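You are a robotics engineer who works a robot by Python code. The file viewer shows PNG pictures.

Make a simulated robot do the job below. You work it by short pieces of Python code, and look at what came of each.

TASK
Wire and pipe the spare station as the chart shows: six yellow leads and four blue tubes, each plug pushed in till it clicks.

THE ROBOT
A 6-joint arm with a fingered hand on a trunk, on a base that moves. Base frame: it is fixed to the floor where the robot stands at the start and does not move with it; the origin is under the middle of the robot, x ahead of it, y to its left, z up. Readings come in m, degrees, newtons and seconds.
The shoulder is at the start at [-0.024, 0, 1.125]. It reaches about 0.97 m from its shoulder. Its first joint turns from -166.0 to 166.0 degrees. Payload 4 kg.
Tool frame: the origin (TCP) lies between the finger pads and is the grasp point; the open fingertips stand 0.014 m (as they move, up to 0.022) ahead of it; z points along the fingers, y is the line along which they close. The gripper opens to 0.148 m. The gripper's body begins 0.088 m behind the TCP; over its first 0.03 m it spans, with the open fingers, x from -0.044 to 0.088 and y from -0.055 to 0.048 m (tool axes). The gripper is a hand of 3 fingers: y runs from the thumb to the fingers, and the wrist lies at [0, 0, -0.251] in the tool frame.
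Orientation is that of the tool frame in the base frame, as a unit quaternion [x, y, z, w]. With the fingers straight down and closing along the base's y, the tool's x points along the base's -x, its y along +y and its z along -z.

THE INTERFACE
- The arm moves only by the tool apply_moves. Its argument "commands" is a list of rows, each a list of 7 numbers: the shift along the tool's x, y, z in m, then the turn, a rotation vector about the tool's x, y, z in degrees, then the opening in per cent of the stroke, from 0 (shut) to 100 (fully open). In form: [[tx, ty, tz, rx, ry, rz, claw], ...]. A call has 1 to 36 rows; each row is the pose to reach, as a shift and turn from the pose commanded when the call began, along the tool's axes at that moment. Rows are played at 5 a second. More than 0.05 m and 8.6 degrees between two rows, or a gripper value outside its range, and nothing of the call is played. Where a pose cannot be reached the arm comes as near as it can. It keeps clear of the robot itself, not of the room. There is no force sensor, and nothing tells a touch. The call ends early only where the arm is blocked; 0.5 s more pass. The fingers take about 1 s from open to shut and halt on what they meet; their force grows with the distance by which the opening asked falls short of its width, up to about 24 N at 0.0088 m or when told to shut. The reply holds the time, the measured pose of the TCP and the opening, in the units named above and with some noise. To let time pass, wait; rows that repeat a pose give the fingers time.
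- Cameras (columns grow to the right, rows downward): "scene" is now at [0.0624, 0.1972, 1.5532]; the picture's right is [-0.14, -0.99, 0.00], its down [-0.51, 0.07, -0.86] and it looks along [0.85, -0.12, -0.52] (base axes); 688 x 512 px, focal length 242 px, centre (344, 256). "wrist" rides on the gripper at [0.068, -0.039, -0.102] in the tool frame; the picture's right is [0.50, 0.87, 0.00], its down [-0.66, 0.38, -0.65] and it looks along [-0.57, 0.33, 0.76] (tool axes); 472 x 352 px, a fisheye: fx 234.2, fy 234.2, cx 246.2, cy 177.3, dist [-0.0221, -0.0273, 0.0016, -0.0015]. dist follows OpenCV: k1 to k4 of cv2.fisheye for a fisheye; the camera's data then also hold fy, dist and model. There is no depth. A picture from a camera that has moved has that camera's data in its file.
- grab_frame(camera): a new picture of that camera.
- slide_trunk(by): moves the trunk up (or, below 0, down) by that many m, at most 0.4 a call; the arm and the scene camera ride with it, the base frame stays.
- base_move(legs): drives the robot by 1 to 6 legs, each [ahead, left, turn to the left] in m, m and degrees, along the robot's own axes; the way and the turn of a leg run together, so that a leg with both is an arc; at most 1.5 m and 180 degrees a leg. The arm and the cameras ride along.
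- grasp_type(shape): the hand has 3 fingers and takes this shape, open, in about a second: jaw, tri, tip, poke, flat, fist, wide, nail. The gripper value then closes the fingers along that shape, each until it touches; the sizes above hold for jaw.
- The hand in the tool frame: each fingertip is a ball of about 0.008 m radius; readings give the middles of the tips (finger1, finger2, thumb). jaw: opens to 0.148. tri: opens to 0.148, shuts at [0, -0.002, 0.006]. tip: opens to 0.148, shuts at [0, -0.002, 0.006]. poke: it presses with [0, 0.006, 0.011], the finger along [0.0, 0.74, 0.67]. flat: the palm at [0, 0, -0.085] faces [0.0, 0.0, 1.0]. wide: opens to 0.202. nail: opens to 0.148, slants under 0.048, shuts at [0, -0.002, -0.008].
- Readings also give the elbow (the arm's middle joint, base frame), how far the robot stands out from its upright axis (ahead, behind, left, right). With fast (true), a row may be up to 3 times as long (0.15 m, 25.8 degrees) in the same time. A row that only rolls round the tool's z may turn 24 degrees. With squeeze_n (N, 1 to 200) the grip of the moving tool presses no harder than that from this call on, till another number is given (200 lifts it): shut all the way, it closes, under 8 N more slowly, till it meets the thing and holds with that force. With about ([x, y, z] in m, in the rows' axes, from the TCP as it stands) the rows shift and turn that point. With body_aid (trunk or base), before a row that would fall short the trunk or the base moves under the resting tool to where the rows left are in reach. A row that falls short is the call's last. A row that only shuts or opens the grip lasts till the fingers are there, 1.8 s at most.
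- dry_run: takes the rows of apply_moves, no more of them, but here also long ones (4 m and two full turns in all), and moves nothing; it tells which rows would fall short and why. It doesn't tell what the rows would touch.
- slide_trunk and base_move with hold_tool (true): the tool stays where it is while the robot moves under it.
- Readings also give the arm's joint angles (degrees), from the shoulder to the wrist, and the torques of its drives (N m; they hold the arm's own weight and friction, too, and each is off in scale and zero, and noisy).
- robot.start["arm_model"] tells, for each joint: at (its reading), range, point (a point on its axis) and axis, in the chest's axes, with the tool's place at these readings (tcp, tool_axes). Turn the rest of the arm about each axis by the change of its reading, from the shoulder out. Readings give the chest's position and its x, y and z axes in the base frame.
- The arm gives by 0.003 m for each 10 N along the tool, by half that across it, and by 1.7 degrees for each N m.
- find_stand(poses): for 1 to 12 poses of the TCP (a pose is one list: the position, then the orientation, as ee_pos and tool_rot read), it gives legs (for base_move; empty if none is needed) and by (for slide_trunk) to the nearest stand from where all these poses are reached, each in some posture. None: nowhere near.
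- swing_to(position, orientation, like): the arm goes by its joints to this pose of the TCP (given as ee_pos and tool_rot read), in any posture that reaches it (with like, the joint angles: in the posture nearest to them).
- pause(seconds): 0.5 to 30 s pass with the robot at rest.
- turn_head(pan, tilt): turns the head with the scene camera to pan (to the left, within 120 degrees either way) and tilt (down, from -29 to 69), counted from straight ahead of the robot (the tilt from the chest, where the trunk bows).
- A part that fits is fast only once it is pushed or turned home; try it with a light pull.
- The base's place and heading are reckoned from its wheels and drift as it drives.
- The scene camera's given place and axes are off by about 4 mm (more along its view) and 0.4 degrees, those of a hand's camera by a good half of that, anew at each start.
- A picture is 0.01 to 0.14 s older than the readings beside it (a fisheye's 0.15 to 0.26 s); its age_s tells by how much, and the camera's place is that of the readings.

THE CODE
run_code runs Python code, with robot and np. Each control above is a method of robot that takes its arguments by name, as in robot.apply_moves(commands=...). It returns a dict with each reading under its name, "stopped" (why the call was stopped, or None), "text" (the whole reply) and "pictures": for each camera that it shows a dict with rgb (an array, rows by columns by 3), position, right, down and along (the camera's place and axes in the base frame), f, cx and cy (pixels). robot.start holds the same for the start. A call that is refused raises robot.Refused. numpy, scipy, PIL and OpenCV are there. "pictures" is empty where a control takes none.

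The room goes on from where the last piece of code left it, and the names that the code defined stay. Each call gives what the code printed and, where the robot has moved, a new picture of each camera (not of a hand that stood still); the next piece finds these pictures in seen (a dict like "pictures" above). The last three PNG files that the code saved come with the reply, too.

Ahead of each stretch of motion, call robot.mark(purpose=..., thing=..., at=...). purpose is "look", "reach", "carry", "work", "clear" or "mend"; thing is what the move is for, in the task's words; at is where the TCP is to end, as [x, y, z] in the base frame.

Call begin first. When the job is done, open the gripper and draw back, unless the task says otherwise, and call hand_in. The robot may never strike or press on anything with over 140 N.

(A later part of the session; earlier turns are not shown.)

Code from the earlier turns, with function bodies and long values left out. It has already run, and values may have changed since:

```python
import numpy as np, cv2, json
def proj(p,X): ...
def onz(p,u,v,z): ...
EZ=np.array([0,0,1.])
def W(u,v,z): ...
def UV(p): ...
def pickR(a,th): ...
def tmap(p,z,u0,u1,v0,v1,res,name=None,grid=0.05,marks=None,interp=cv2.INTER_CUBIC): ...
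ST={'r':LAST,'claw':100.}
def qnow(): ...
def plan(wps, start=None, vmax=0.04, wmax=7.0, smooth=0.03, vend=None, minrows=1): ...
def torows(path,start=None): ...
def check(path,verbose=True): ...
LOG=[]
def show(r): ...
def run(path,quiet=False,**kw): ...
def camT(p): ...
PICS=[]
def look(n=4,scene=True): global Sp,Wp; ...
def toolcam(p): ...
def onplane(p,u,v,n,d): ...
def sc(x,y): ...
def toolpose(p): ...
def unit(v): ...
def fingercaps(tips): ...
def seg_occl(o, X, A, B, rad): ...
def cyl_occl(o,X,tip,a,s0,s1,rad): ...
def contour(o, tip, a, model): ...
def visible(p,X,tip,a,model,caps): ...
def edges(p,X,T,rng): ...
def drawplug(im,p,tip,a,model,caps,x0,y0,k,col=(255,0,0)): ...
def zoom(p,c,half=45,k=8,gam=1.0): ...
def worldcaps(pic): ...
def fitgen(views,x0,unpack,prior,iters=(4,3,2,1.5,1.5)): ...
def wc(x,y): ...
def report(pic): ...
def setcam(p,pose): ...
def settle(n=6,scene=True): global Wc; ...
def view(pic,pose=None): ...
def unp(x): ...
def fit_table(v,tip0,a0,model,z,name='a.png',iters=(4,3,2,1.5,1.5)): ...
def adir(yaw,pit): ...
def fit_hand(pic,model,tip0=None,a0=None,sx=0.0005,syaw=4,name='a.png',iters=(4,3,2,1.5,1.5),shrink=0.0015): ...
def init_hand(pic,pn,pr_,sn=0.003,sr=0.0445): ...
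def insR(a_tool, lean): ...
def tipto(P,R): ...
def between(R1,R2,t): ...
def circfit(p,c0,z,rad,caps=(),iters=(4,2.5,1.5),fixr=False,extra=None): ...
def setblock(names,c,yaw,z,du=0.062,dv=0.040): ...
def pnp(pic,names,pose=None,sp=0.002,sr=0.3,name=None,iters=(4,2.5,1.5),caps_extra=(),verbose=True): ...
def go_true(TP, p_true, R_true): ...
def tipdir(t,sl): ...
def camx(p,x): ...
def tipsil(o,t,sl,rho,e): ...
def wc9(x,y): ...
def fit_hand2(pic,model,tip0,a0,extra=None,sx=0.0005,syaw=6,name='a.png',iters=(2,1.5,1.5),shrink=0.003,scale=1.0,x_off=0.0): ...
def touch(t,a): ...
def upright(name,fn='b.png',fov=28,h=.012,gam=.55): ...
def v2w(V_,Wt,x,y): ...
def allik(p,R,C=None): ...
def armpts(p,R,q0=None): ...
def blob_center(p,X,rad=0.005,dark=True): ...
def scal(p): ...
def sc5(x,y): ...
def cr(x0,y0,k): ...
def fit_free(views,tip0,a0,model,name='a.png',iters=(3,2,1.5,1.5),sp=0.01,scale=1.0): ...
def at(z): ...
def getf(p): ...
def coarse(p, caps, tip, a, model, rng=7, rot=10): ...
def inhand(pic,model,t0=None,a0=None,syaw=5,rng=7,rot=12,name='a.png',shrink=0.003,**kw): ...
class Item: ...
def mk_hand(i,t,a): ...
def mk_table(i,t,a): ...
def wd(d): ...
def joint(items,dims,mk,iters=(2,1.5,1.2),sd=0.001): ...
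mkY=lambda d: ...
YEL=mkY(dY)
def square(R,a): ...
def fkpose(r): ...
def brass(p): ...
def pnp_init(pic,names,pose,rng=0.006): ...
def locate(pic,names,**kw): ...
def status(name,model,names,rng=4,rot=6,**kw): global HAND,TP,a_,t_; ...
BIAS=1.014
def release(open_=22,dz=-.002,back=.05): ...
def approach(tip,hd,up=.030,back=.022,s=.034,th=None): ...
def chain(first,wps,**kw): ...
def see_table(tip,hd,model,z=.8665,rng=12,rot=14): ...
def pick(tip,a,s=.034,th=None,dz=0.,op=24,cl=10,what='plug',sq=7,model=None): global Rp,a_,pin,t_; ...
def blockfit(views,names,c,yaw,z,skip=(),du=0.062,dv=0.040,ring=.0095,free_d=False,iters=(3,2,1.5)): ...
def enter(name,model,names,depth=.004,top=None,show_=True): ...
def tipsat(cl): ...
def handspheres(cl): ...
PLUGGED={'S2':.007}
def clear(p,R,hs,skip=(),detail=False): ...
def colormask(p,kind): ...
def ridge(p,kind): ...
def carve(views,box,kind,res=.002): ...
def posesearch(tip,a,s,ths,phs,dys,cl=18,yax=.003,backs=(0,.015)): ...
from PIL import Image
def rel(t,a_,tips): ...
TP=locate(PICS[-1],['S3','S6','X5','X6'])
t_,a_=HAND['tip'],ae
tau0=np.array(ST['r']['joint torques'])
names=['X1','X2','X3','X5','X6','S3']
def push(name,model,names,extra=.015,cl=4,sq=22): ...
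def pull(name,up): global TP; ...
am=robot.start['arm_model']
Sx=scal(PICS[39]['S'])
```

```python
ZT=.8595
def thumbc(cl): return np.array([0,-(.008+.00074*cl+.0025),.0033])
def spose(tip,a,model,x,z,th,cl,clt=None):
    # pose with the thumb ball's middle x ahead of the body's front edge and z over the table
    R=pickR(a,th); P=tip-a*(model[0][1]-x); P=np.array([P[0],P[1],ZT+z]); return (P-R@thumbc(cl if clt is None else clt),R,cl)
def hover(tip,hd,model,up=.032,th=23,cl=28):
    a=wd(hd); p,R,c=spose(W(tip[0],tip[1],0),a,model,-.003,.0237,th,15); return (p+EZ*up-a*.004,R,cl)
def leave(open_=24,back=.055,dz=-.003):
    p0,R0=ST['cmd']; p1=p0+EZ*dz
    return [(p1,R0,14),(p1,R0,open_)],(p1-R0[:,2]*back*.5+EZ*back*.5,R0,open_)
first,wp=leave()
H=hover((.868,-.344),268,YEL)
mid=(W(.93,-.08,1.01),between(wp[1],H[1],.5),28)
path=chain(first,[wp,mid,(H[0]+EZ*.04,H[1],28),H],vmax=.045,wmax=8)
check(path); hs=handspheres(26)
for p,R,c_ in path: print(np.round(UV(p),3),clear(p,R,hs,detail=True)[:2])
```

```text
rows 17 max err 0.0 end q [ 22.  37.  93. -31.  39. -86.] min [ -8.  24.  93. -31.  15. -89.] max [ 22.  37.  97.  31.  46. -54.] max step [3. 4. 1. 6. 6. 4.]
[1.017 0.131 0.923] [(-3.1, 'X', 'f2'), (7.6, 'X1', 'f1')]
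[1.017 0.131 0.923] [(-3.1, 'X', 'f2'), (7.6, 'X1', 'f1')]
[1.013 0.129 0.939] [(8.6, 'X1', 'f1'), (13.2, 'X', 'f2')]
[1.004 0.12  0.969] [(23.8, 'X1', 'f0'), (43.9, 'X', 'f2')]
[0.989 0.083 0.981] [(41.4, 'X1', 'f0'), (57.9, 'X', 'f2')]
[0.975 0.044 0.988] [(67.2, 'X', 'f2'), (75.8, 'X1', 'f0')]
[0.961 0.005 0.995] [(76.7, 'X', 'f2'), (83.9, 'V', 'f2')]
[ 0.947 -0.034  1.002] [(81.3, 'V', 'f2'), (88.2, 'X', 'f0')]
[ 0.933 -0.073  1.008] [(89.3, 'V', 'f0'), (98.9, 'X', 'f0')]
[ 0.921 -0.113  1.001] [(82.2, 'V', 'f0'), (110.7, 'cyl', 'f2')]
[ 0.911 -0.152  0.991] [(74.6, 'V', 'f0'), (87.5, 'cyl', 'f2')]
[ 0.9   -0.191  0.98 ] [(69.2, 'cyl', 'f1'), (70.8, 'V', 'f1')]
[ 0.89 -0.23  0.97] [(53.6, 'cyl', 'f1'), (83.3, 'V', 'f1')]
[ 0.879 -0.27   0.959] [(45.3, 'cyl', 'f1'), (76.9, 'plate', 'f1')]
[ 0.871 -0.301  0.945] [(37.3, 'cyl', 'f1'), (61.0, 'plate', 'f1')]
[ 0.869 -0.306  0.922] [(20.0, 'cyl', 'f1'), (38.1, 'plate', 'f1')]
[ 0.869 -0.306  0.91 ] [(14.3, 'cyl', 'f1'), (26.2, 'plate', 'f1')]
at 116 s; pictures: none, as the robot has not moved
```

```python
def leave(open_=22,back=.06):
    p0,R0=ST['cmd']; p1=p0+EZ*.003
    return [(p0-EZ*.0015,R0,12),(p1,R0,open_)],(p1-R0[:,2]*back*.6+EZ*back*.4,R0,open_+2)
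def go2(first,wps,thing_clear,thing,nclear=2,purpose='reach',**kw):
    path=chain(first,wps,**kw); check(path); k=len(first)+nclear
    robot.mark(purpose="clear",thing=thing_clear,at=[float(x) for x in path[k-1][0]])
    return path,k
first,wp=leave()
path=chain(first,[wp,mid,(H[0]+EZ*.04,H[1],28),H],vmax=.045,wmax=8)
robot.mark(purpose="clear",thing="yellow plug in X1",at=[float(x) for x in path[3][0]])
run(path[:4],quiet=True)
robot.mark(purpose="reach",thing="yellow lead for S4 to X3, first plug",at=[float(x) for x in H[0]-EZ*.032])
run(plan([mid,(H[0]+EZ*.04,H[1],28),H],vmax=.045,wmax=8),quiet=True); settle(6,True); show(ST['r'])
tip,a=see_table((.868,-.344),268,YEL,rng=14)
Image.fromarray(np.clip(Wp['rgb'],0,255).astype(np.uint8)).resize((1416,1056),Image.BICUBIC).save('w.png')
tmap(scal(Sp),.8665,.62,1.27,-.62,.45,.0008,'b.png')
```

```text
pic 44 cam in tool(meas) [ 0.0678 -0.0393 -0.1005] (cmd) [ 0.0674 -0.0382 -0.1018]
cam [ 0.7   0.5  -0.3  -0.18 -0.06 -0.01] read [ 0.7   1.4   0.8  -0.02 -0.07 -0.01] fk [ 0.6   0.6   0.7  -0.06 -0.14  0.04]
t 121.2 stopped None uvz [ 0.87   -0.3046  0.9106] off mm [0.7 1.4 0.8] deg [-0.02 -0.07 -0.01] gap 0.0403
  tips [[0.0247, 0.0144, 0.0053], [-0.0239, 0.014, 0.0058], [0.0, -0.0285, 0.0057]] 
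  q [22.2, 37.0, 0.0, 93.2, -30.9, 38.6, -86.3] tau [1.24, -23.13, -0.04, -7.83, -0.18, 0.03, 0.01] chest [0.313, 0.1143, 1.1303]
tip [ 0.8652 -0.3389  0.8665] dir -90.0 n 85 res 0.25
at 121 s; pictures: scene, wrist, a.png, w.png, b.png
```

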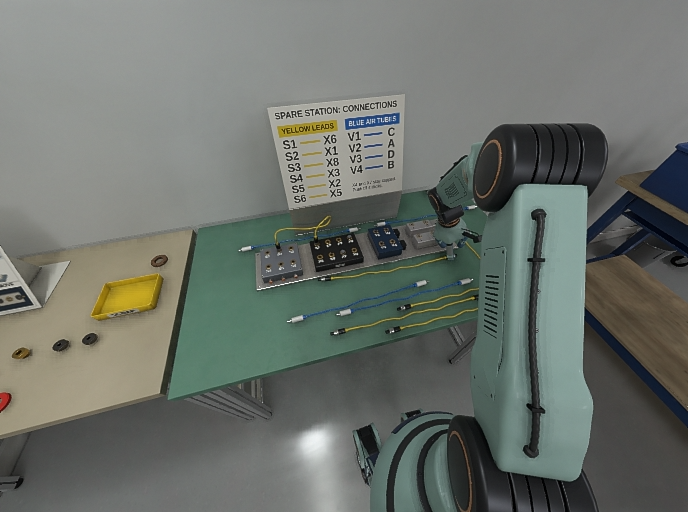

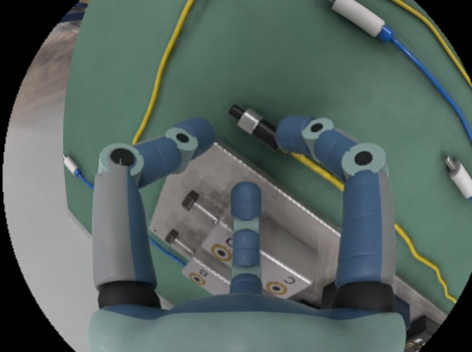

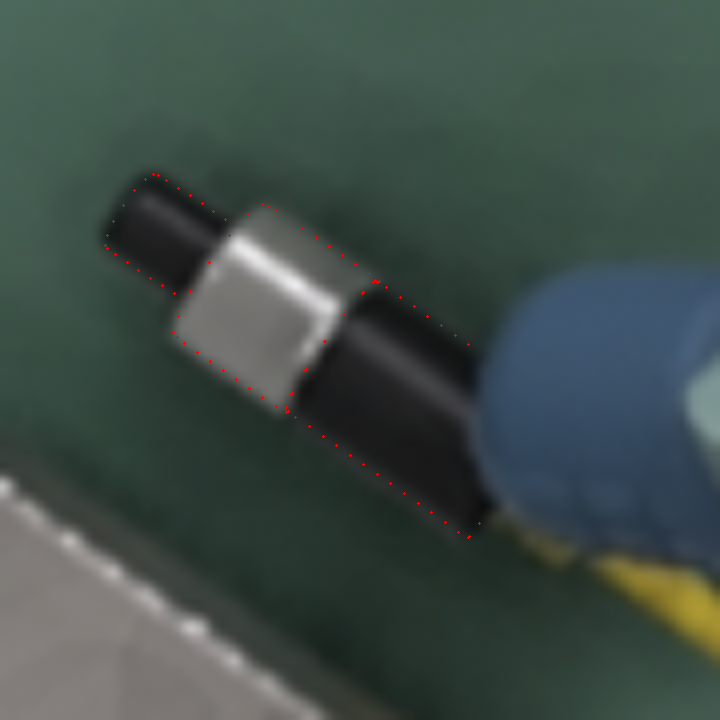

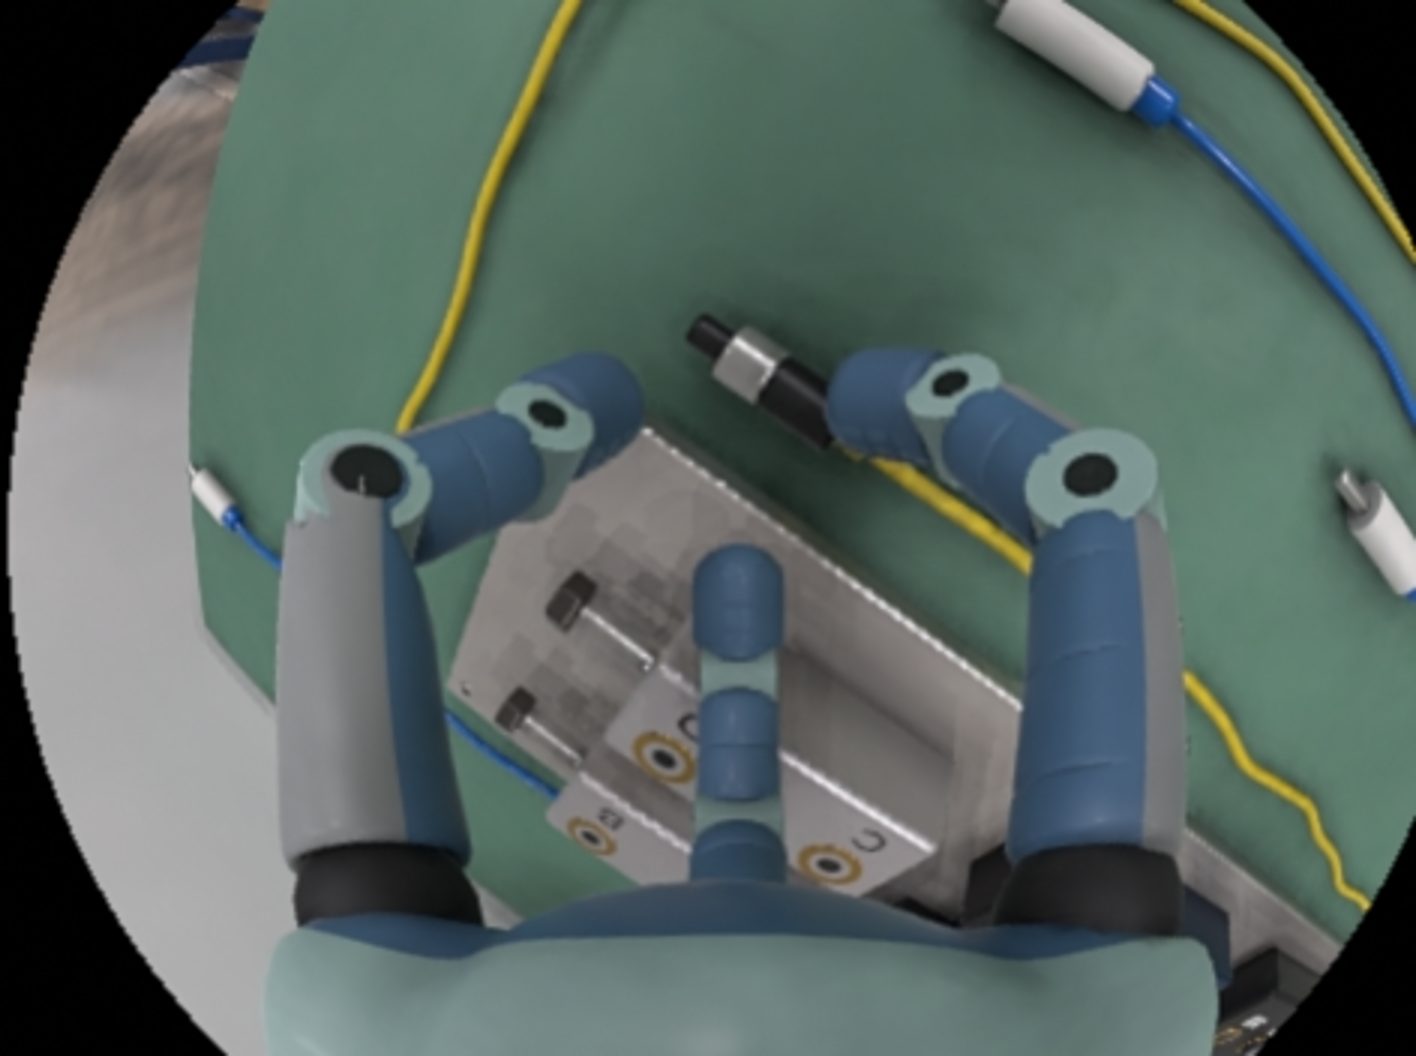

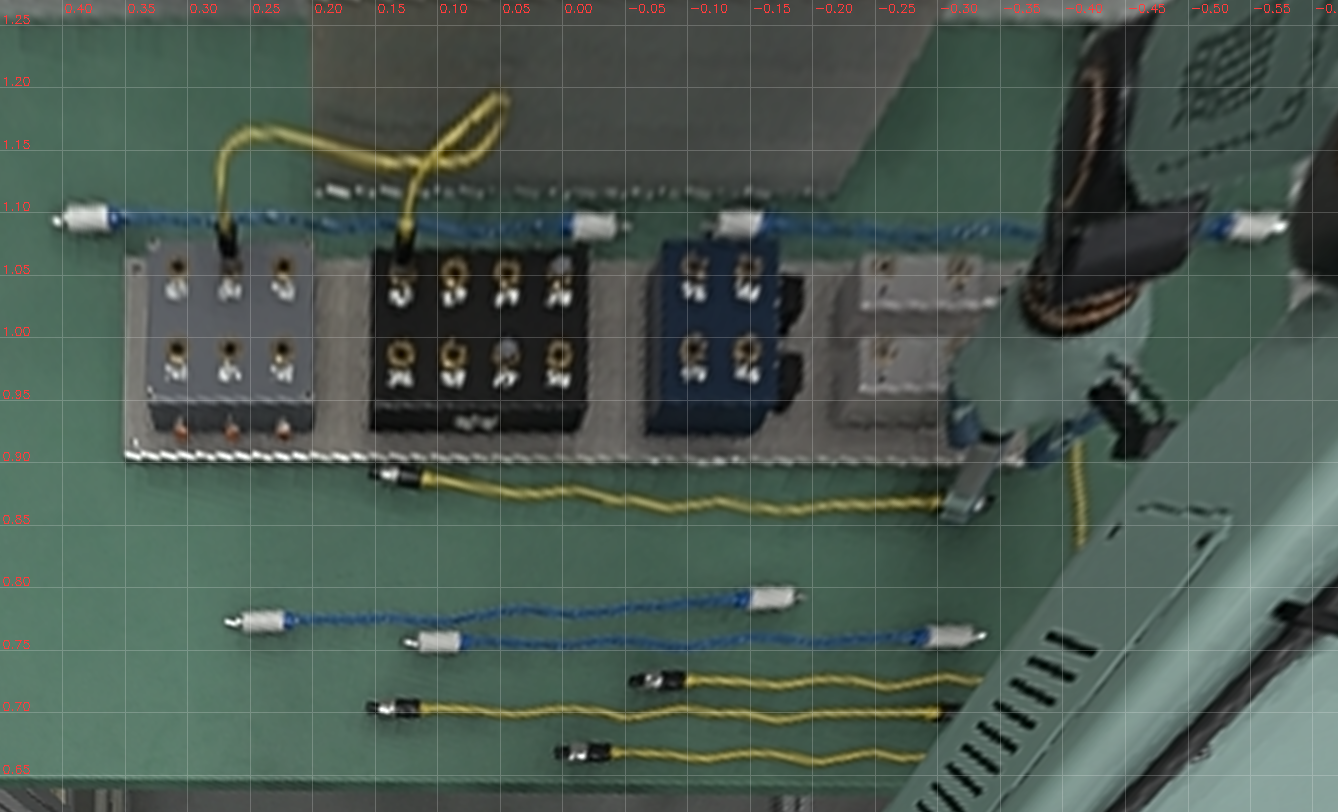

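```python
v=view(PICS[-1]); tf,af=fit_free([v],tip,a,YEL,name=None,scale=BIAS)
for z in(.8645,.8655,.8665,.8675,.8685):
    A=onz(v[0],*proj(v[0],tip),z); fit_table(v,A,a,[(s0*BIAS,s1*BIAS,r_*BIAS) for s0,s1,r_ in YEL],z,name=None,iters=(1.5,1.5))
def seesaw(tip,a,model,dz=0.,x0=-.003,pre=.003,fwd=.0055,op=15,th=(23,27.5)):
    top=2*model[1][2]+.0093+dz; S=lambda x,z,t,c=op,ct=None: spose(tip,a,model,x,top+z,t,c,ct)
    down=plan([S(x0-.0005,.012,th[0]),S(x0,.002,th[0])],vmax=.014,wmax=5,smooth=.006)
    press=[S(x0,-.0008,th[0]),S(x0,-pre,th[0])]
    roll=[S(x0+fwd*k,-pre,th[0]+(th[1]-th[0])*k*.7) for k in(.35,.7,1)]
    close=[S(x0+fwd+.0005,-pre,th[1],op-2.5),S(x0+fwd+.0005,-pre,th[1],op-6,op-4.5)]
    return down,press,roll,close
down,press,roll,close=seesaw(tip,a,YEL)
check(down+press+roll+close)
for p,R,c_ in down+press+roll+close: print(np.round(UV(p),4),round(c_,1),clear(p,R,handspheres(c_),detail=True)[:3])
```

```text
tip [ 0.8655 -0.3396  0.8659] rear [ 0.8663 -0.3057  0.864 ] heading -91.4 slope 3.2 n 85 res 0.21
tip [ 0.8661 -0.3394  0.8645] dir -89.9 n 85 res 0.25
tip [ 0.8656 -0.3392  0.8655] dir -90.1 n 85 res 0.23
tip [ 0.8652 -0.3391  0.8665] dir -90.1 n 85 res 0.22
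tip [ 0.8648 -0.3389  0.8675] dir -90.2 n 85 res 0.19
tip [ 0.8644 -0.3388  0.8685] dir -90.2 n 85 res 0.21
rows 10 max err 0.0 end q [ 21.  41.  96. -43.  34. -75.] min [ 21.  38.  94. -44.  34. -86.] max [ 22.  41.  96. -32.  37. -75.] max step [0. 1. 1. 3. 2. 3.]
[ 0.8674 -0.3053  0.9004] 21.8 [(15.1, 'cyl', 'f1'), (19.4, 'plate', 'f1'), (23.1, 'table', 'f0')]
[ 0.8652 -0.3046  0.8868] 15.1 [(10.5, 'table', 'f0'), (13.2, 'plate', 'f1'), (13.3, 'cyl', 'f1')]
[ 0.8652 -0.3049  0.8799] 15.0 [(3.6, 'table', 'f0'), (7.5, 'plate', 'f1'), (11.2, 'cyl', 'f1')]
[ 0.8652 -0.3049  0.8771] 15 [(0.8, 'table', 'f0'), (5.1, 'plate', 'f1'), (10.9, 'cyl', 'f1')]
[ 0.8652 -0.3049  0.8749] 15 [(-1.4, 'table', 'f0'), (3.3, 'plate', 'f1'), (10.8, 'cyl', 'f1')]
[ 0.8652 -0.3069  0.8744] 15 [(-2.0, 'table', 'f0'), (2.7, 'plate', 'f1'), (10.8, 'cyl', 'f1')]
[ 0.8652 -0.3089  0.874 ] 15 [(-2.5, 'table', 'f0'), (2.2, 'plate', 'f1'), (10.8, 'cyl', 'f1')]
[ 0.8652 -0.3107  0.8737] 15 [(-3.0, 'table', 'f0'), (1.7, 'plate', 'f1'), (10.8, 'cyl', 'f1')]
[ 0.8652 -0.313   0.8741] 12.5 [(-2.4, 'table', 'f0'), (3.1, 'plate', 'f1'), (11.8, 'cyl', 'f1')]
[ 0.8652 -0.3143  0.8747] 9 [(-1.1, 'table', 'f0'), (5.6, 'plate', 'f1'), (13.1, 'cyl', 'f1')]
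at 121 s; pictures: none, as the robot has not moved
```

```python
def seesaw(tip,a,model,dz=0.,x0=-.003,pre=.003,fwd=.0055,op=15,th=(21,22.5,26)):
    top=2*model[1][2]+.0093+dz; S=lambda x,z,t,c=op,ct=None: spose(tip,a,model,x,top+z,t,c,ct)
    down=plan([S(x0-.0005,.012,th[0]),S(x0,.002,th[0])],vmax=.014,wmax=5,smooth=.006)
    press=[S(x0,-.0008,th[0]),S(x0,-pre,th[0])]
    roll=[S(x0+fwd*k,-pre,th[0]+(th[1]-th[0])*k) for k in(.35,.7,1)]
    close=[S(x0+fwd+.0005,-pre,(th[1]+th[2])/2,op-2.5),S(x0+fwd+.0005,-pre,th[2],op-6,op-4.5)]
    return down,press,roll,close
down,press,roll,close=seesaw(tip,a,YEL)
tau0=np.array(ST['r']['joint torques'])
r=run(down+press+roll,quiet=True,squeeze_n=7); settle(4,False); show(ST['r'])
def seeplug(tip,a,model,rng=8,rot=14,sp=.004):
    global t_,a_
    pc,Rc=ST['cmd']; pt=toolcam(PICS[-1]['W']); pt.pop('_f',None)
    caps=[(A,B,rad-.003*(i%3==0)) for i,(A,B,rad) in enumerate(fingercaps(ST['r']['fingertips']))]
    t0=Rc.T@(tip-pc); a0=Rc.T@a
    t1,a1=coarse(pt,caps,t0,a0,model,rng,rot); t_,a_=fit_free([(pt,caps)],t1,a1,model,sp=sp)
    rel(t_,a_,ST['r']['fingertips']); aw=UV(Rc@a_)
    print('world tip',np.round(UV(pc+Rc@t_),4),'slope %.1f heading %.1f'%(np.degrees(np.arcsin(aw[2])),np.degrees(np.arctan2(aw[1],aw[0]))))
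at_=unit(a-EZ*.2); seeplug(tip+a*.0015-EZ*.003,at_,YEL)
```

```text
pic 45 cam in tool(meas) [ 0.0673 -0.0391 -0.101 ] (cmd) [ 0.0677 -0.0385 -0.1053]
cam [ 0.2   1.8   3.   -0.05 -0.04 -0.07] read [-0.4   2.    3.8   0.01 -0.02 -0.17] fk [-0.2  -0.1   4.3   0.02 -0.02 -0.05]
t 123.8 stopped None uvz [ 0.8648 -0.3083  0.8788] off mm [-0.4  2.   3.8] deg [ 0.01 -0.02 -0.17] gap 0.0251
  tips [[0.0135, 0.0068, 0.0041], [-0.0131, 0.007, 0.0041], [-0.0006, -0.0152, 0.0038]] 
  q [23.0, 39.7, 0.0, 94.3, -32.5, 34.4, -86.4] tau [2.34, -18.72, 0.17, -5.5, -0.06, -0.09, 0.02] chest [0.3132, 0.1137, 1.1302]
tip [-0.0085 -0.0203  0.022 ] rear [0.0029 0.0079 0.0069] heading -112.0 slope 26.4 n 70 res 0.11
s 33.9 side -0.2 delta 3.2 yaw -1.7 pitch 63.6 tip dists [13.9 13.5 13.3] s of tips [34.2 33.6 14.2]
world tip [ 0.8662 -0.3391  0.8631] slope -3.9 heading -88.3
at 124 s; pictures: scene, wrist, a.png
```

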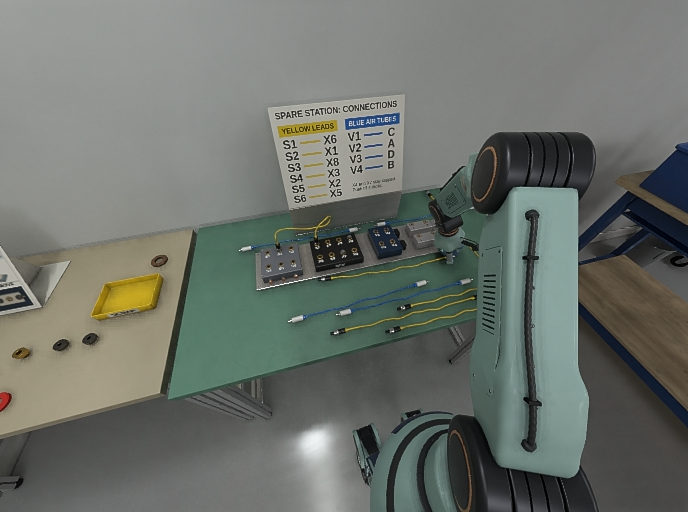

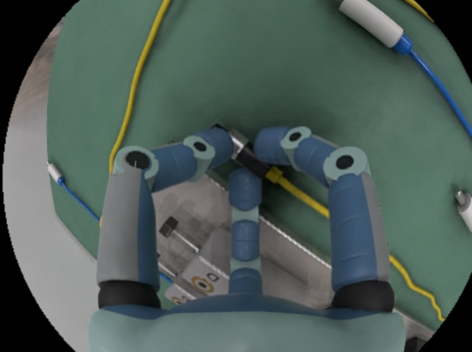

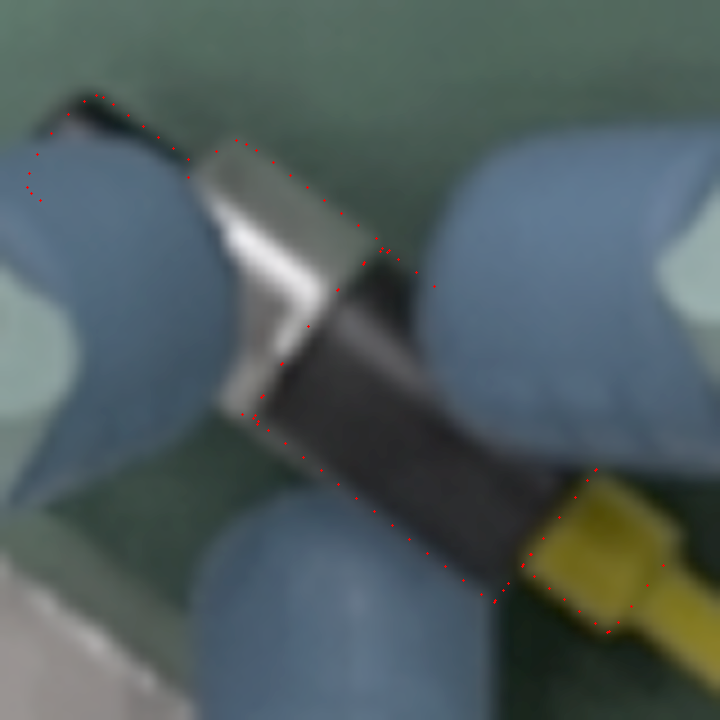

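```python
pc,Rc=ST['cmd']
r=run([(pc,Rc,17.5)],quiet=True,squeeze_n=1); settle(4,False); show(ST['r'])
seeplug(tip+a*.0015-EZ*.006,at_,YEL)
```

```text
pic 46 cam in tool(meas) [ 0.0668 -0.0391 -0.1016] (cmd) [ 0.0676 -0.0389 -0.1054]
cam [ 0.5   1.6   3.3   0.02 -0.12 -0.08] read [-0.6   1.9   3.6   0.11 -0.11  0.08] fk [-1.   -0.1   3.5   0.01 -0.08 -0.11]
t 125.4 stopped None uvz [ 0.8646 -0.3084  0.8786] off mm [-0.6  1.9  3.6] deg [ 0.11 -0.11  0.08] gap 0.0253
  tips [[0.0166, 0.0093, 0.0048], [-0.0156, 0.0096, 0.0054], [-0.0006, -0.0231, 0.0067]] 
  q [23.0, 39.7, 0.0, 94.5, -32.7, 34.2, -86.1] tau [1.27, -18.87, -0.03, -5.61, 0.14, -0.13, -0.01] chest [0.3132, 0.1135, 1.1302]
tip [-0.0082 -0.0225  0.0228] rear [0.0007 0.004  0.0033] heading -108.6 slope 34.9 n 84 res 0.20
s 37.5 side -1.2 delta -4.6 yaw 1.2 pitch 55.0 tip dists [17.9 15.6 12.7] s of tips [37.2 37.8  9.9]
world tip [ 0.8652 -0.3411  0.8631] slope -12.4 heading -91.2
at 126 s; pictures: scene, wrist, a.png
```

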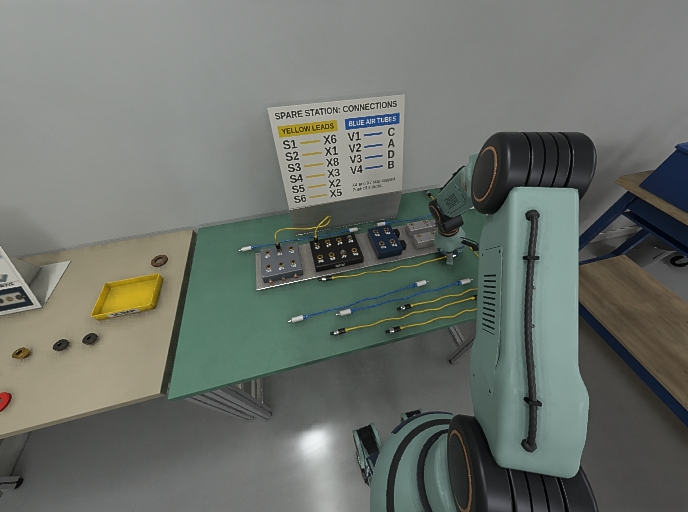

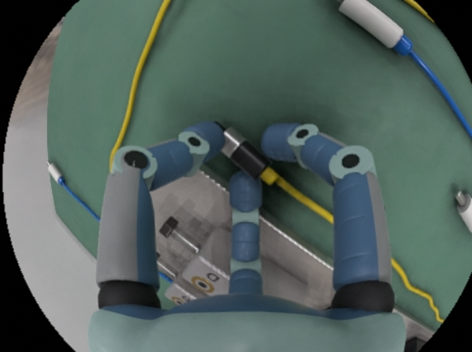

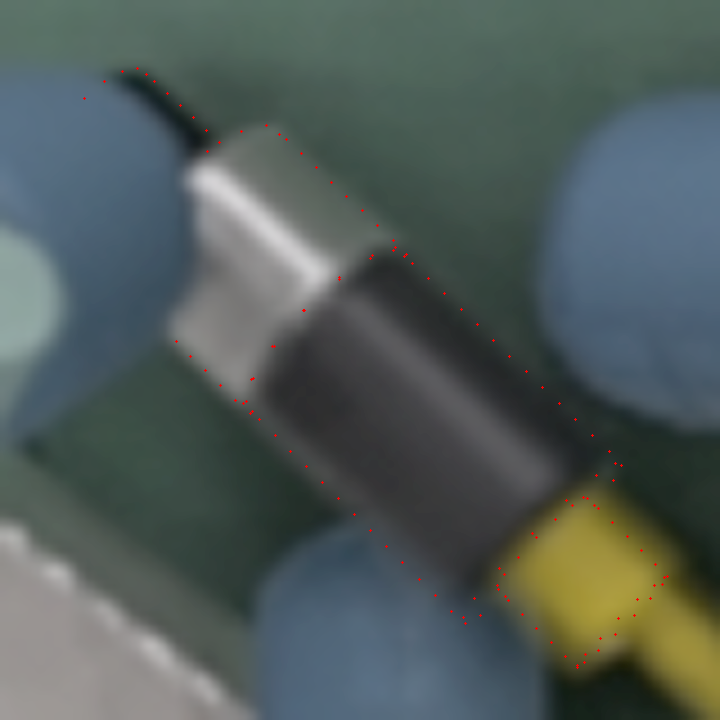

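```python
pc,Rc=ST['cmd']; ct=np.array([0,-.0256,.004]); Pt=pc+Rc@ct
R1=pickR(a,24); R2=pickR(a,25)
r=run([(Pt+a*.001-R1@ct,R1,14),(Pt+a*.002-R2@ct,R2,10)],quiet=True,squeeze_n=2); settle(4,False); show(ST['r'])
seeplug(tip+a*.002-EZ*.007,unit(a-EZ*.25),YEL)
```

```text
pic 47 cam in tool(meas) [ 0.0691 -0.0389 -0.1032] (cmd) [ 0.0695 -0.0389 -0.1056]
cam [-0.8   2.2   3.8   0.09 -0.41  0.05] read [ 0.4   1.4   2.7   0.19 -0.41 -0.  ] fk [-0.3   0.1   4.    0.17 -0.39 -0.02]
t 127.4 stopped None uvz [ 0.8657 -0.3112  0.8766] off mm [0.4 1.4 2.7] deg [ 0.19 -0.41 -0.  ] gap 0.0223
  tips [[0.0155, 0.0093, 0.0054], [-0.015, 0.008, 0.0046], [-0.001, -0.0195, 0.0062]] 
  q [22.3, 39.8, 0.0, 95.3, -37.8, 33.7, -80.9] tau [1.54, -18.74, 0.02, -5.36, -0.04, -0.07, 0.03] chest [0.3132, 0.1135, 1.1302]
tip [-0.0086 -0.0185  0.0215] rear [0.0031 0.0094 0.0058] heading -112.8 slope 27.5 n 96 res 0.25
s 33.3 side -0.5 delta 1.3 yaw -2.4 pitch 62.5 tip dists [15.8 14.7 13.2] s of tips [34.4 32.3  7.8]
world tip [ 0.867  -0.3401  0.8631] slope -2.5 heading -87.6
at 127 s; pictures: scene, wrist, a.png
```

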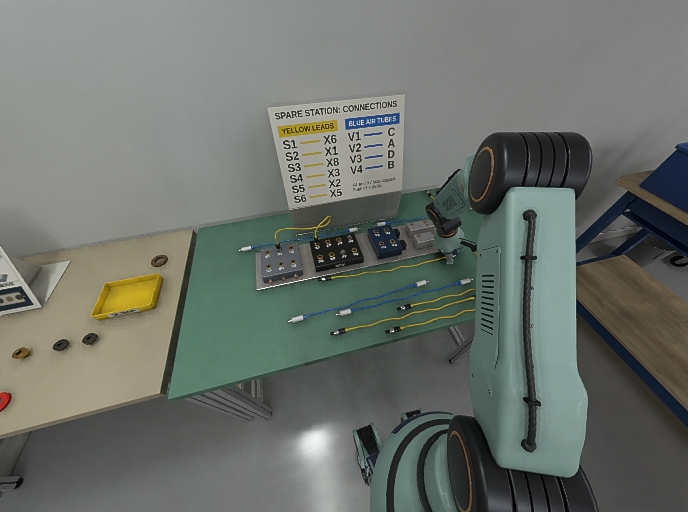

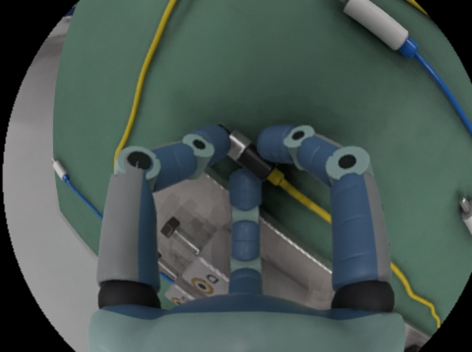

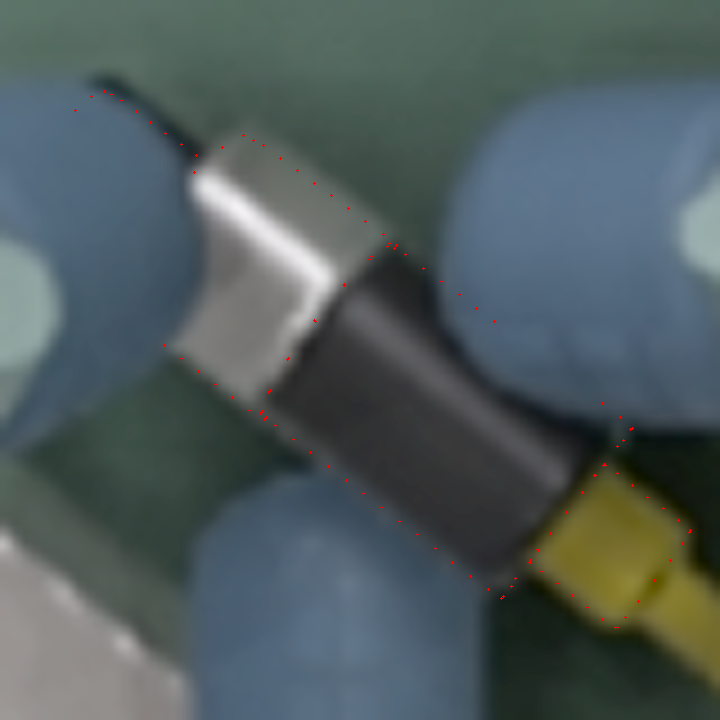

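```python
pc,Rc=ST['cmd']
r=run([(pc+a*k,Rc,10) for k in(.001,.003,.0048)],quiet=True,squeeze_n=1); settle(4,False); show(ST['r'])
seeplug(tip+a*.004-EZ*.007,unit(a-EZ*.25),YEL)
```

```text
pic 48 cam in tool(meas) [ 0.0683 -0.039  -0.1006] (cmd) [ 0.0689 -0.0392 -0.1047]
cam [-0.3   1.8   3.    0.24 -0.36  0.08] read [ 0.2   2.2   4.3   0.3  -0.4   0.11] fk [-0.5   0.7   3.8   0.31 -0.34  0.14]
t 128.9 stopped None uvz [ 0.8654 -0.3152  0.8782] off mm [0.2 2.2 4.3] deg [ 0.3  -0.4   0.11] gap 0.0232
  tips [[0.0155, 0.0093, 0.0054], [-0.0143, 0.0079, 0.0049], [-0.001, -0.0195, 0.0062]] 
  q [22.8, 40.0, 0.0, 94.9, -37.3, 33.6, -82.0] tau [2.53, -18.78, -0.13, -5.21, -0.18, 0.19, 0.09] chest [0.3131, 0.1137, 1.1302]
tip [-0.0074 -0.0172  0.0198] rear [0.0043 0.0105 0.004 ] heading -112.9 slope 27.8 n 86 res 0.26
s 31.0 side -0.3 delta 0.3 yaw -2.5 pitch 62.1 tip dists [15.1 14.6 12.4] s of tips [32.2 29.9  5.6]
world tip [ 0.8662 -0.3427  0.8639] slope -2.9 heading -87.5
at 129 s; pictures: scene, wrist, a.png
```

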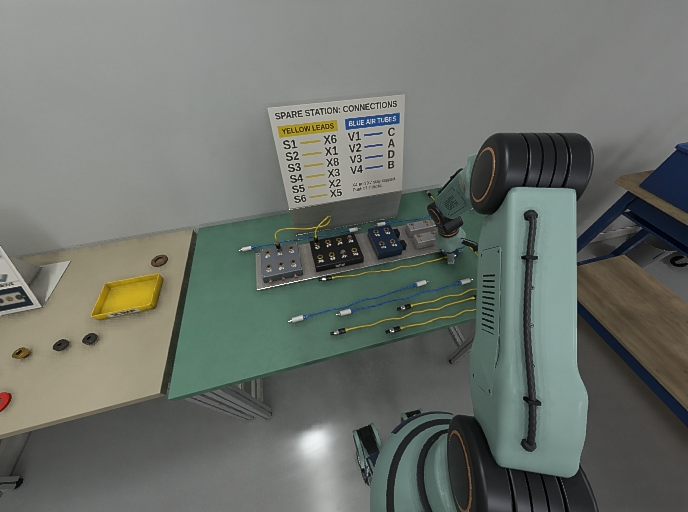

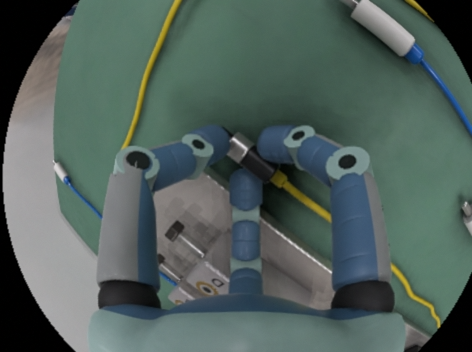

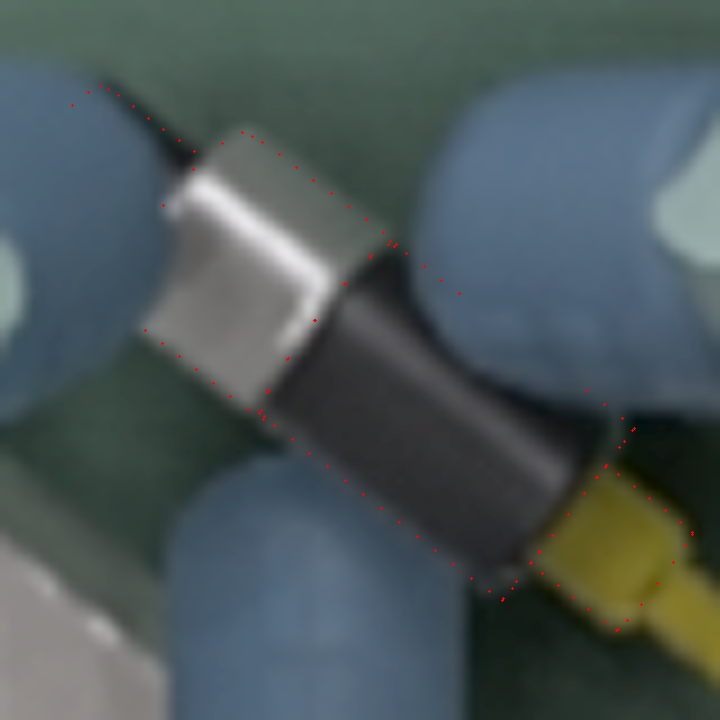

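```python
robot.mark(purpose="mend",thing="grip on the yellow plug for S4",at=[float(x) for x in ST['cmd'][0]])
pc,Rc=ST['cmd']; tip=W(.8655,-.3422,.8665); a=wd(-89.5); top=2*YEL[1][2]+.0093
S=lambda x,z,t,c,ct=None: spose(tip,a,YEL,x,top+z,t,c,ct)
r=run([(pc+EZ*.003,Rc,17),(pc+EZ*.007-a*.002,Rc,17),S(-.0025,.004,22,17)],quiet=True,squeeze_n=1); settle(4,False); show(ST['r'])
seeplug(tip,a,YEL)
```

```text
pic 49 cam in tool(meas) [ 0.0687 -0.0372 -0.1012] (cmd) [ 0.0685 -0.0386 -0.1021]
cam [-0.6   0.6   0.   -0.09  0.02  0.06] read [-0.1  -1.1   1.2  -0.11  0.16  0.02] fk [-1.    0.5   1.5  -0.07  0.06 -0.03]
t 130.5 stopped None uvz [ 0.8651 -0.3084  0.8829] off mm [-0.1 -1.1  1.2] deg [-0.11  0.16  0.02] gap 0.0261
  tips [[0.0184, 0.0098, 0.0056], [-0.0172, 0.0103, 0.0052], [-0.0006, -0.021, 0.0062]] 
  q [23.0, 39.0, 0.0, 94.7, -31.6, 34.5, -87.7] tau [1.23, -22.46, -0.09, -7.6, -0.16, 0.01, 0.03] chest [0.3128, 0.1148, 1.13]
tip [-0.0089 -0.0246  0.0258] rear [0.002  0.0048 0.0125] heading -110.3 slope 23.0 n 81 res 0.15
s 41.3 side -0.3 delta 4.6 yaw -0.2 pitch 67.0 tip dists [18.7 18.1 16. ] s of tips [41.  41.5 12.4]
world tip [ 0.8654 -0.3412  0.8676] slope -1.0 heading -89.3
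at 130 s; pictures: scene, wrist, a.png
```

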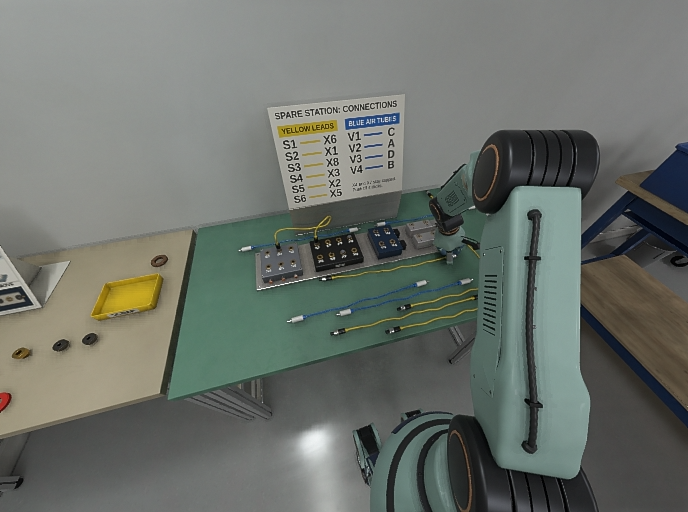

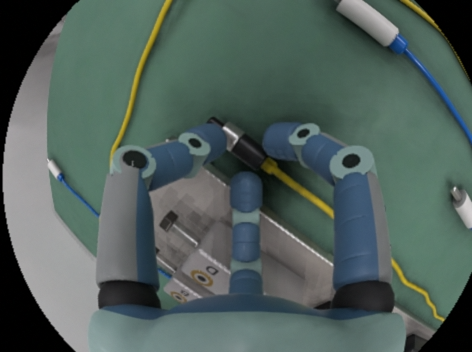

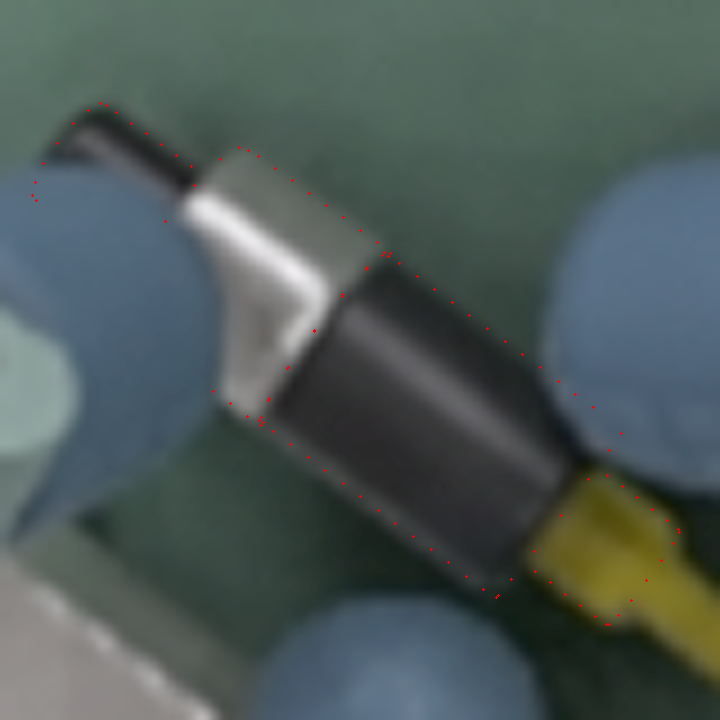

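```python
r=run([S(-.003,.0005,22,17),S(-.003,-.0015,22,17),S(-.0012,-.0015,22.5,17),S(.0006,-.0015,23,17),S(.002,-.0015,23.5,17)],quiet=True); settle(4,False); show(ST['r'])
seeplug(tip+a*.001-EZ*.005,unit(a-EZ*.2),YEL)
```

```text
pic 50 cam in tool(meas) [ 0.0668 -0.037  -0.1025] (cmd) [ 0.0675 -0.0393 -0.1055]
cam [-0.    1.7   3.2   0.07  0.2   0.2 ] read [-0.9  -0.3   3.5   0.16  0.09  0.33] fk [-1.4   1.9   3.7   0.17  0.19  0.24]
t 132.3 stopped None uvz [ 0.8644 -0.3122  0.8791] off mm [-0.9 -0.3  3.5] deg [0.16 0.09 0.33] gap 0.0237
  tips [[0.0172, 0.0099, 0.0063], [-0.0172, 0.0103, 0.0052], [0.0001, -0.0215, 0.0061]] 
  q [22.8, 39.6, 0.0, 94.8, -34.4, 34.1, -85.3] tau [1.53, -19.9, -0.33, -5.95, -0.05, -0.1, 0.09] chest [0.3123, 0.1149, 1.13]
tip [-0.0102 -0.0217  0.0245] rear [0.0011 0.0031 0.0042] heading -114.4 slope 36.7 n 88 res 0.23
s 38.6 side 0.1 delta -5.3 yaw -3.4 pitch 53.2 tip dists [17.9 18.1 13.4] s of tips [39.1 38.  13.1]
world tip [ 0.8676 -0.3436  0.8626] slope -13.2 heading -86.0
at 132 s; pictures: scene, wrist, a.png
```

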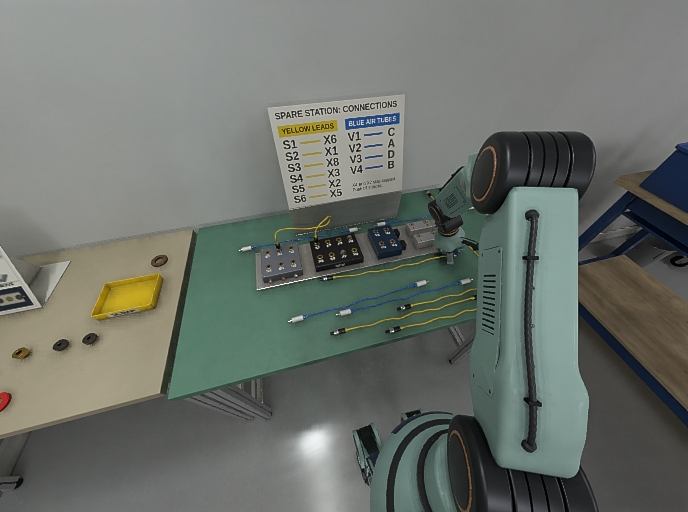

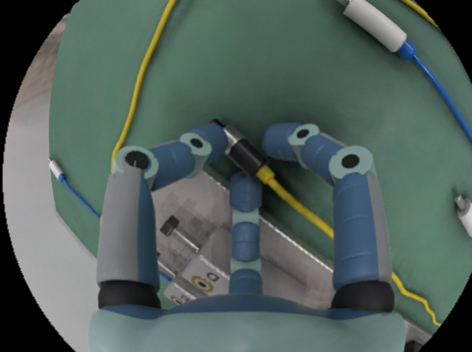

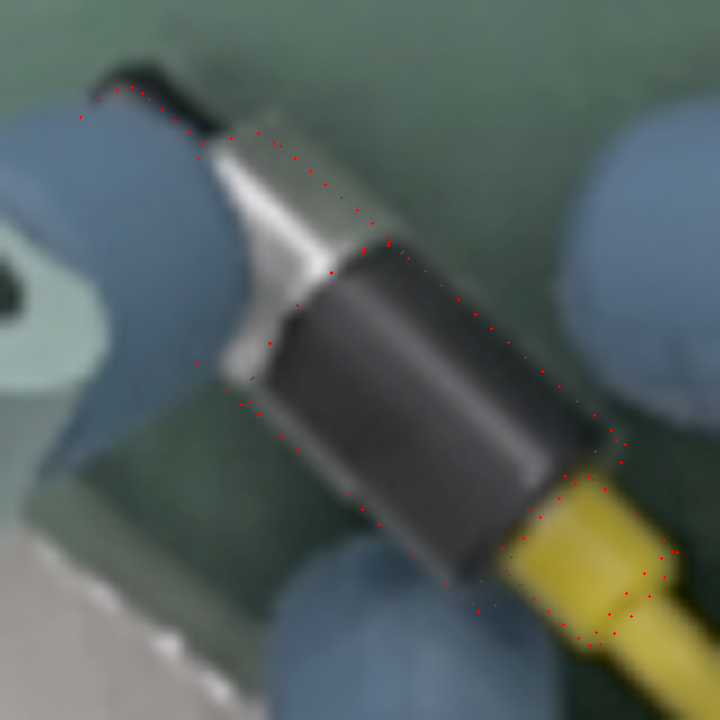

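```python
pc,Rc=ST['cmd']; ct=thumbc(17); Pt=pc+Rc@ct
rows=[]
for k,(adv,c_) in enumerate(zip((1.2,2.5,3.8,5.1,6.4,7.4),(17,15.4,13.8,12.2,10.6,9))):
    R_=pickR(a,23.5+2.5*(k+1)/6); rows.append((Pt+a*adv/1000-R_@ct,R_,c_))
r=run(rows,quiet=True,squeeze_n=2); settle(4,False); show(ST['r'])
seeplug(tip+a*.004-EZ*.0065,unit(a-EZ*.28),YEL)
```

```text
pic 51 cam in tool(meas) [ 0.0681 -0.0381 -0.1027] (cmd) [ 0.0684 -0.038  -0.1062]
cam [-0.3   3.3   3.6   0.03 -0.13  0.14] read [ 0.5   1.9   3.6  -0.05 -0.37  0.31] fk [ 0.1   2.4   3.1  -0.01 -0.21  0.19]
t 134.4 stopped None uvz [ 0.8658 -0.3177  0.8782] off mm [0.5 1.9 3.6] deg [-0.05 -0.37  0.31] gap 0.025
  tips [[0.015, 0.0077, 0.0049], [-0.0146, 0.008, 0.0049], [0.0001, -0.0185, 0.0054]] 
  q [22.5, 40.1, 0.0, 95.1, -40.0, 33.6, -79.9] tau [2.57, -19.28, 0.0, -5.73, -0.12, 0.08, 0.02] chest [0.3125, 0.1155, 1.1296]
tip [-0.0061 -0.017   0.0215] rear [0.0038 0.0094 0.0024] heading -110.6 slope 34.2 n 104 res 0.25
s 30.7 side 0.1 delta -0.8 yaw -0.4 pitch 55.8 tip dists [14.7 15.  13.6] s of tips [30.7 30.7  8.6]
world tip [ 0.8654 -0.3452  0.8632] slope -8.2 heading -89.1
at 134 s; pictures: scene, wrist, a.png
```

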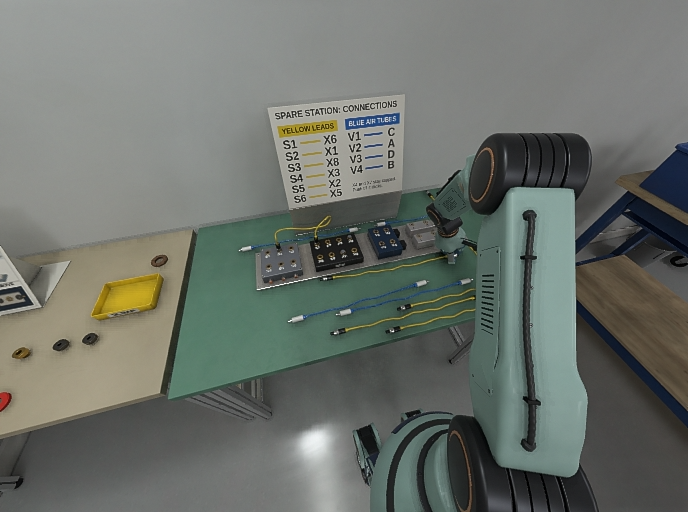

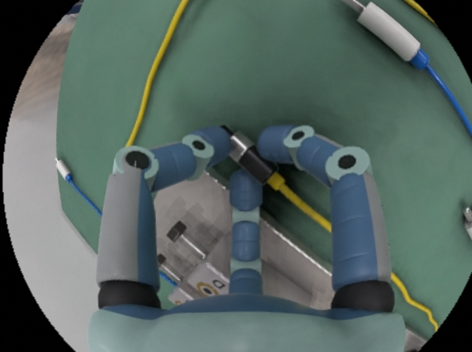

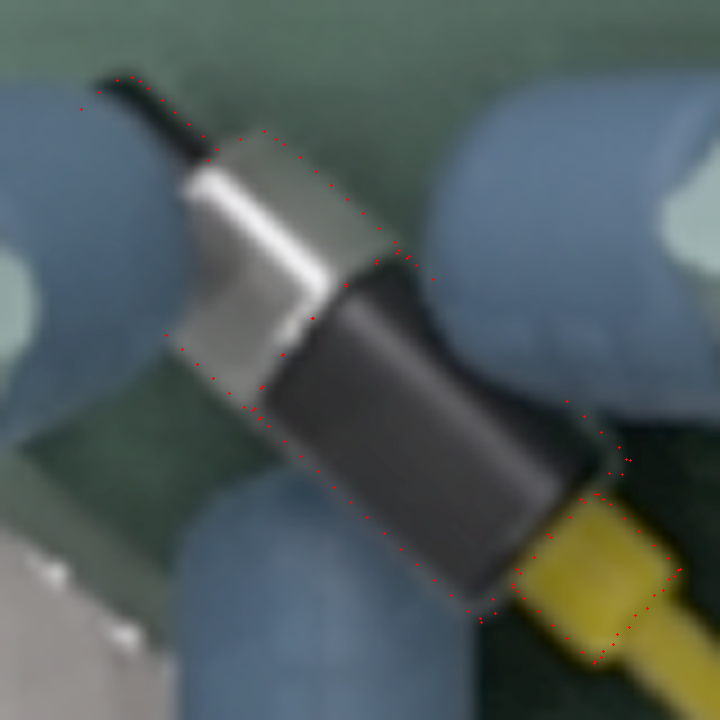

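```python
pc,Rc=ST['cmd']; tip=W(.8655,-.3430,.8665)
r=run([(pc+EZ*.003,Rc,15),(pc+EZ*.007-a*.004,Rc,15),S(-.004,.004,25,15)],quiet=True,squeeze_n=1); settle(4,False); show(ST['r'])
seeplug(tip,a,YEL)
```

```text
pic 52 cam in tool(meas) [ 0.0679 -0.039  -0.1028] (cmd) [ 0.068  -0.0388 -0.1033]
cam [ 0.3   0.8   1.4  -0.16 -0.2   0.09] read [ 0.4   0.3   0.7  -0.04 -0.27 -0.01] fk [ 0.7  -0.6   0.1  -0.08 -0.3   0.06]
t 135.9 stopped None uvz [ 0.8656 -0.3079  0.8818] off mm [0.4 0.3 0.7] deg [-0.04 -0.27 -0.01] gap 0.0226
  tips [[0.0166, 0.0085, 0.0061], [-0.0175, 0.0087, 0.0054], [0.0001, -0.0195, 0.0062]] 
  q [21.9, 39.1, 0.0, 95.8, -38.2, 33.9, -80.8] tau [1.31, -22.66, 0.03, -7.49, -0.17, 0.15, 0.0] chest [0.3137, 0.114, 1.129]
tip [-0.0093 -0.0249  0.0282] rear [0.0011 0.0039 0.0135] heading -109.9 slope 25.7 n 93 res 0.16
s 41.5 side 0.3 delta 4.9 yaw 0.1 pitch 64.3 tip dists [17.5 18.  16.7] s of tips [41.2 41.8 16. ]
world tip [ 0.8657 -0.3443  0.8668] slope -0.7 heading -89.6
at 136 s; pictures: scene, wrist, a.png
```

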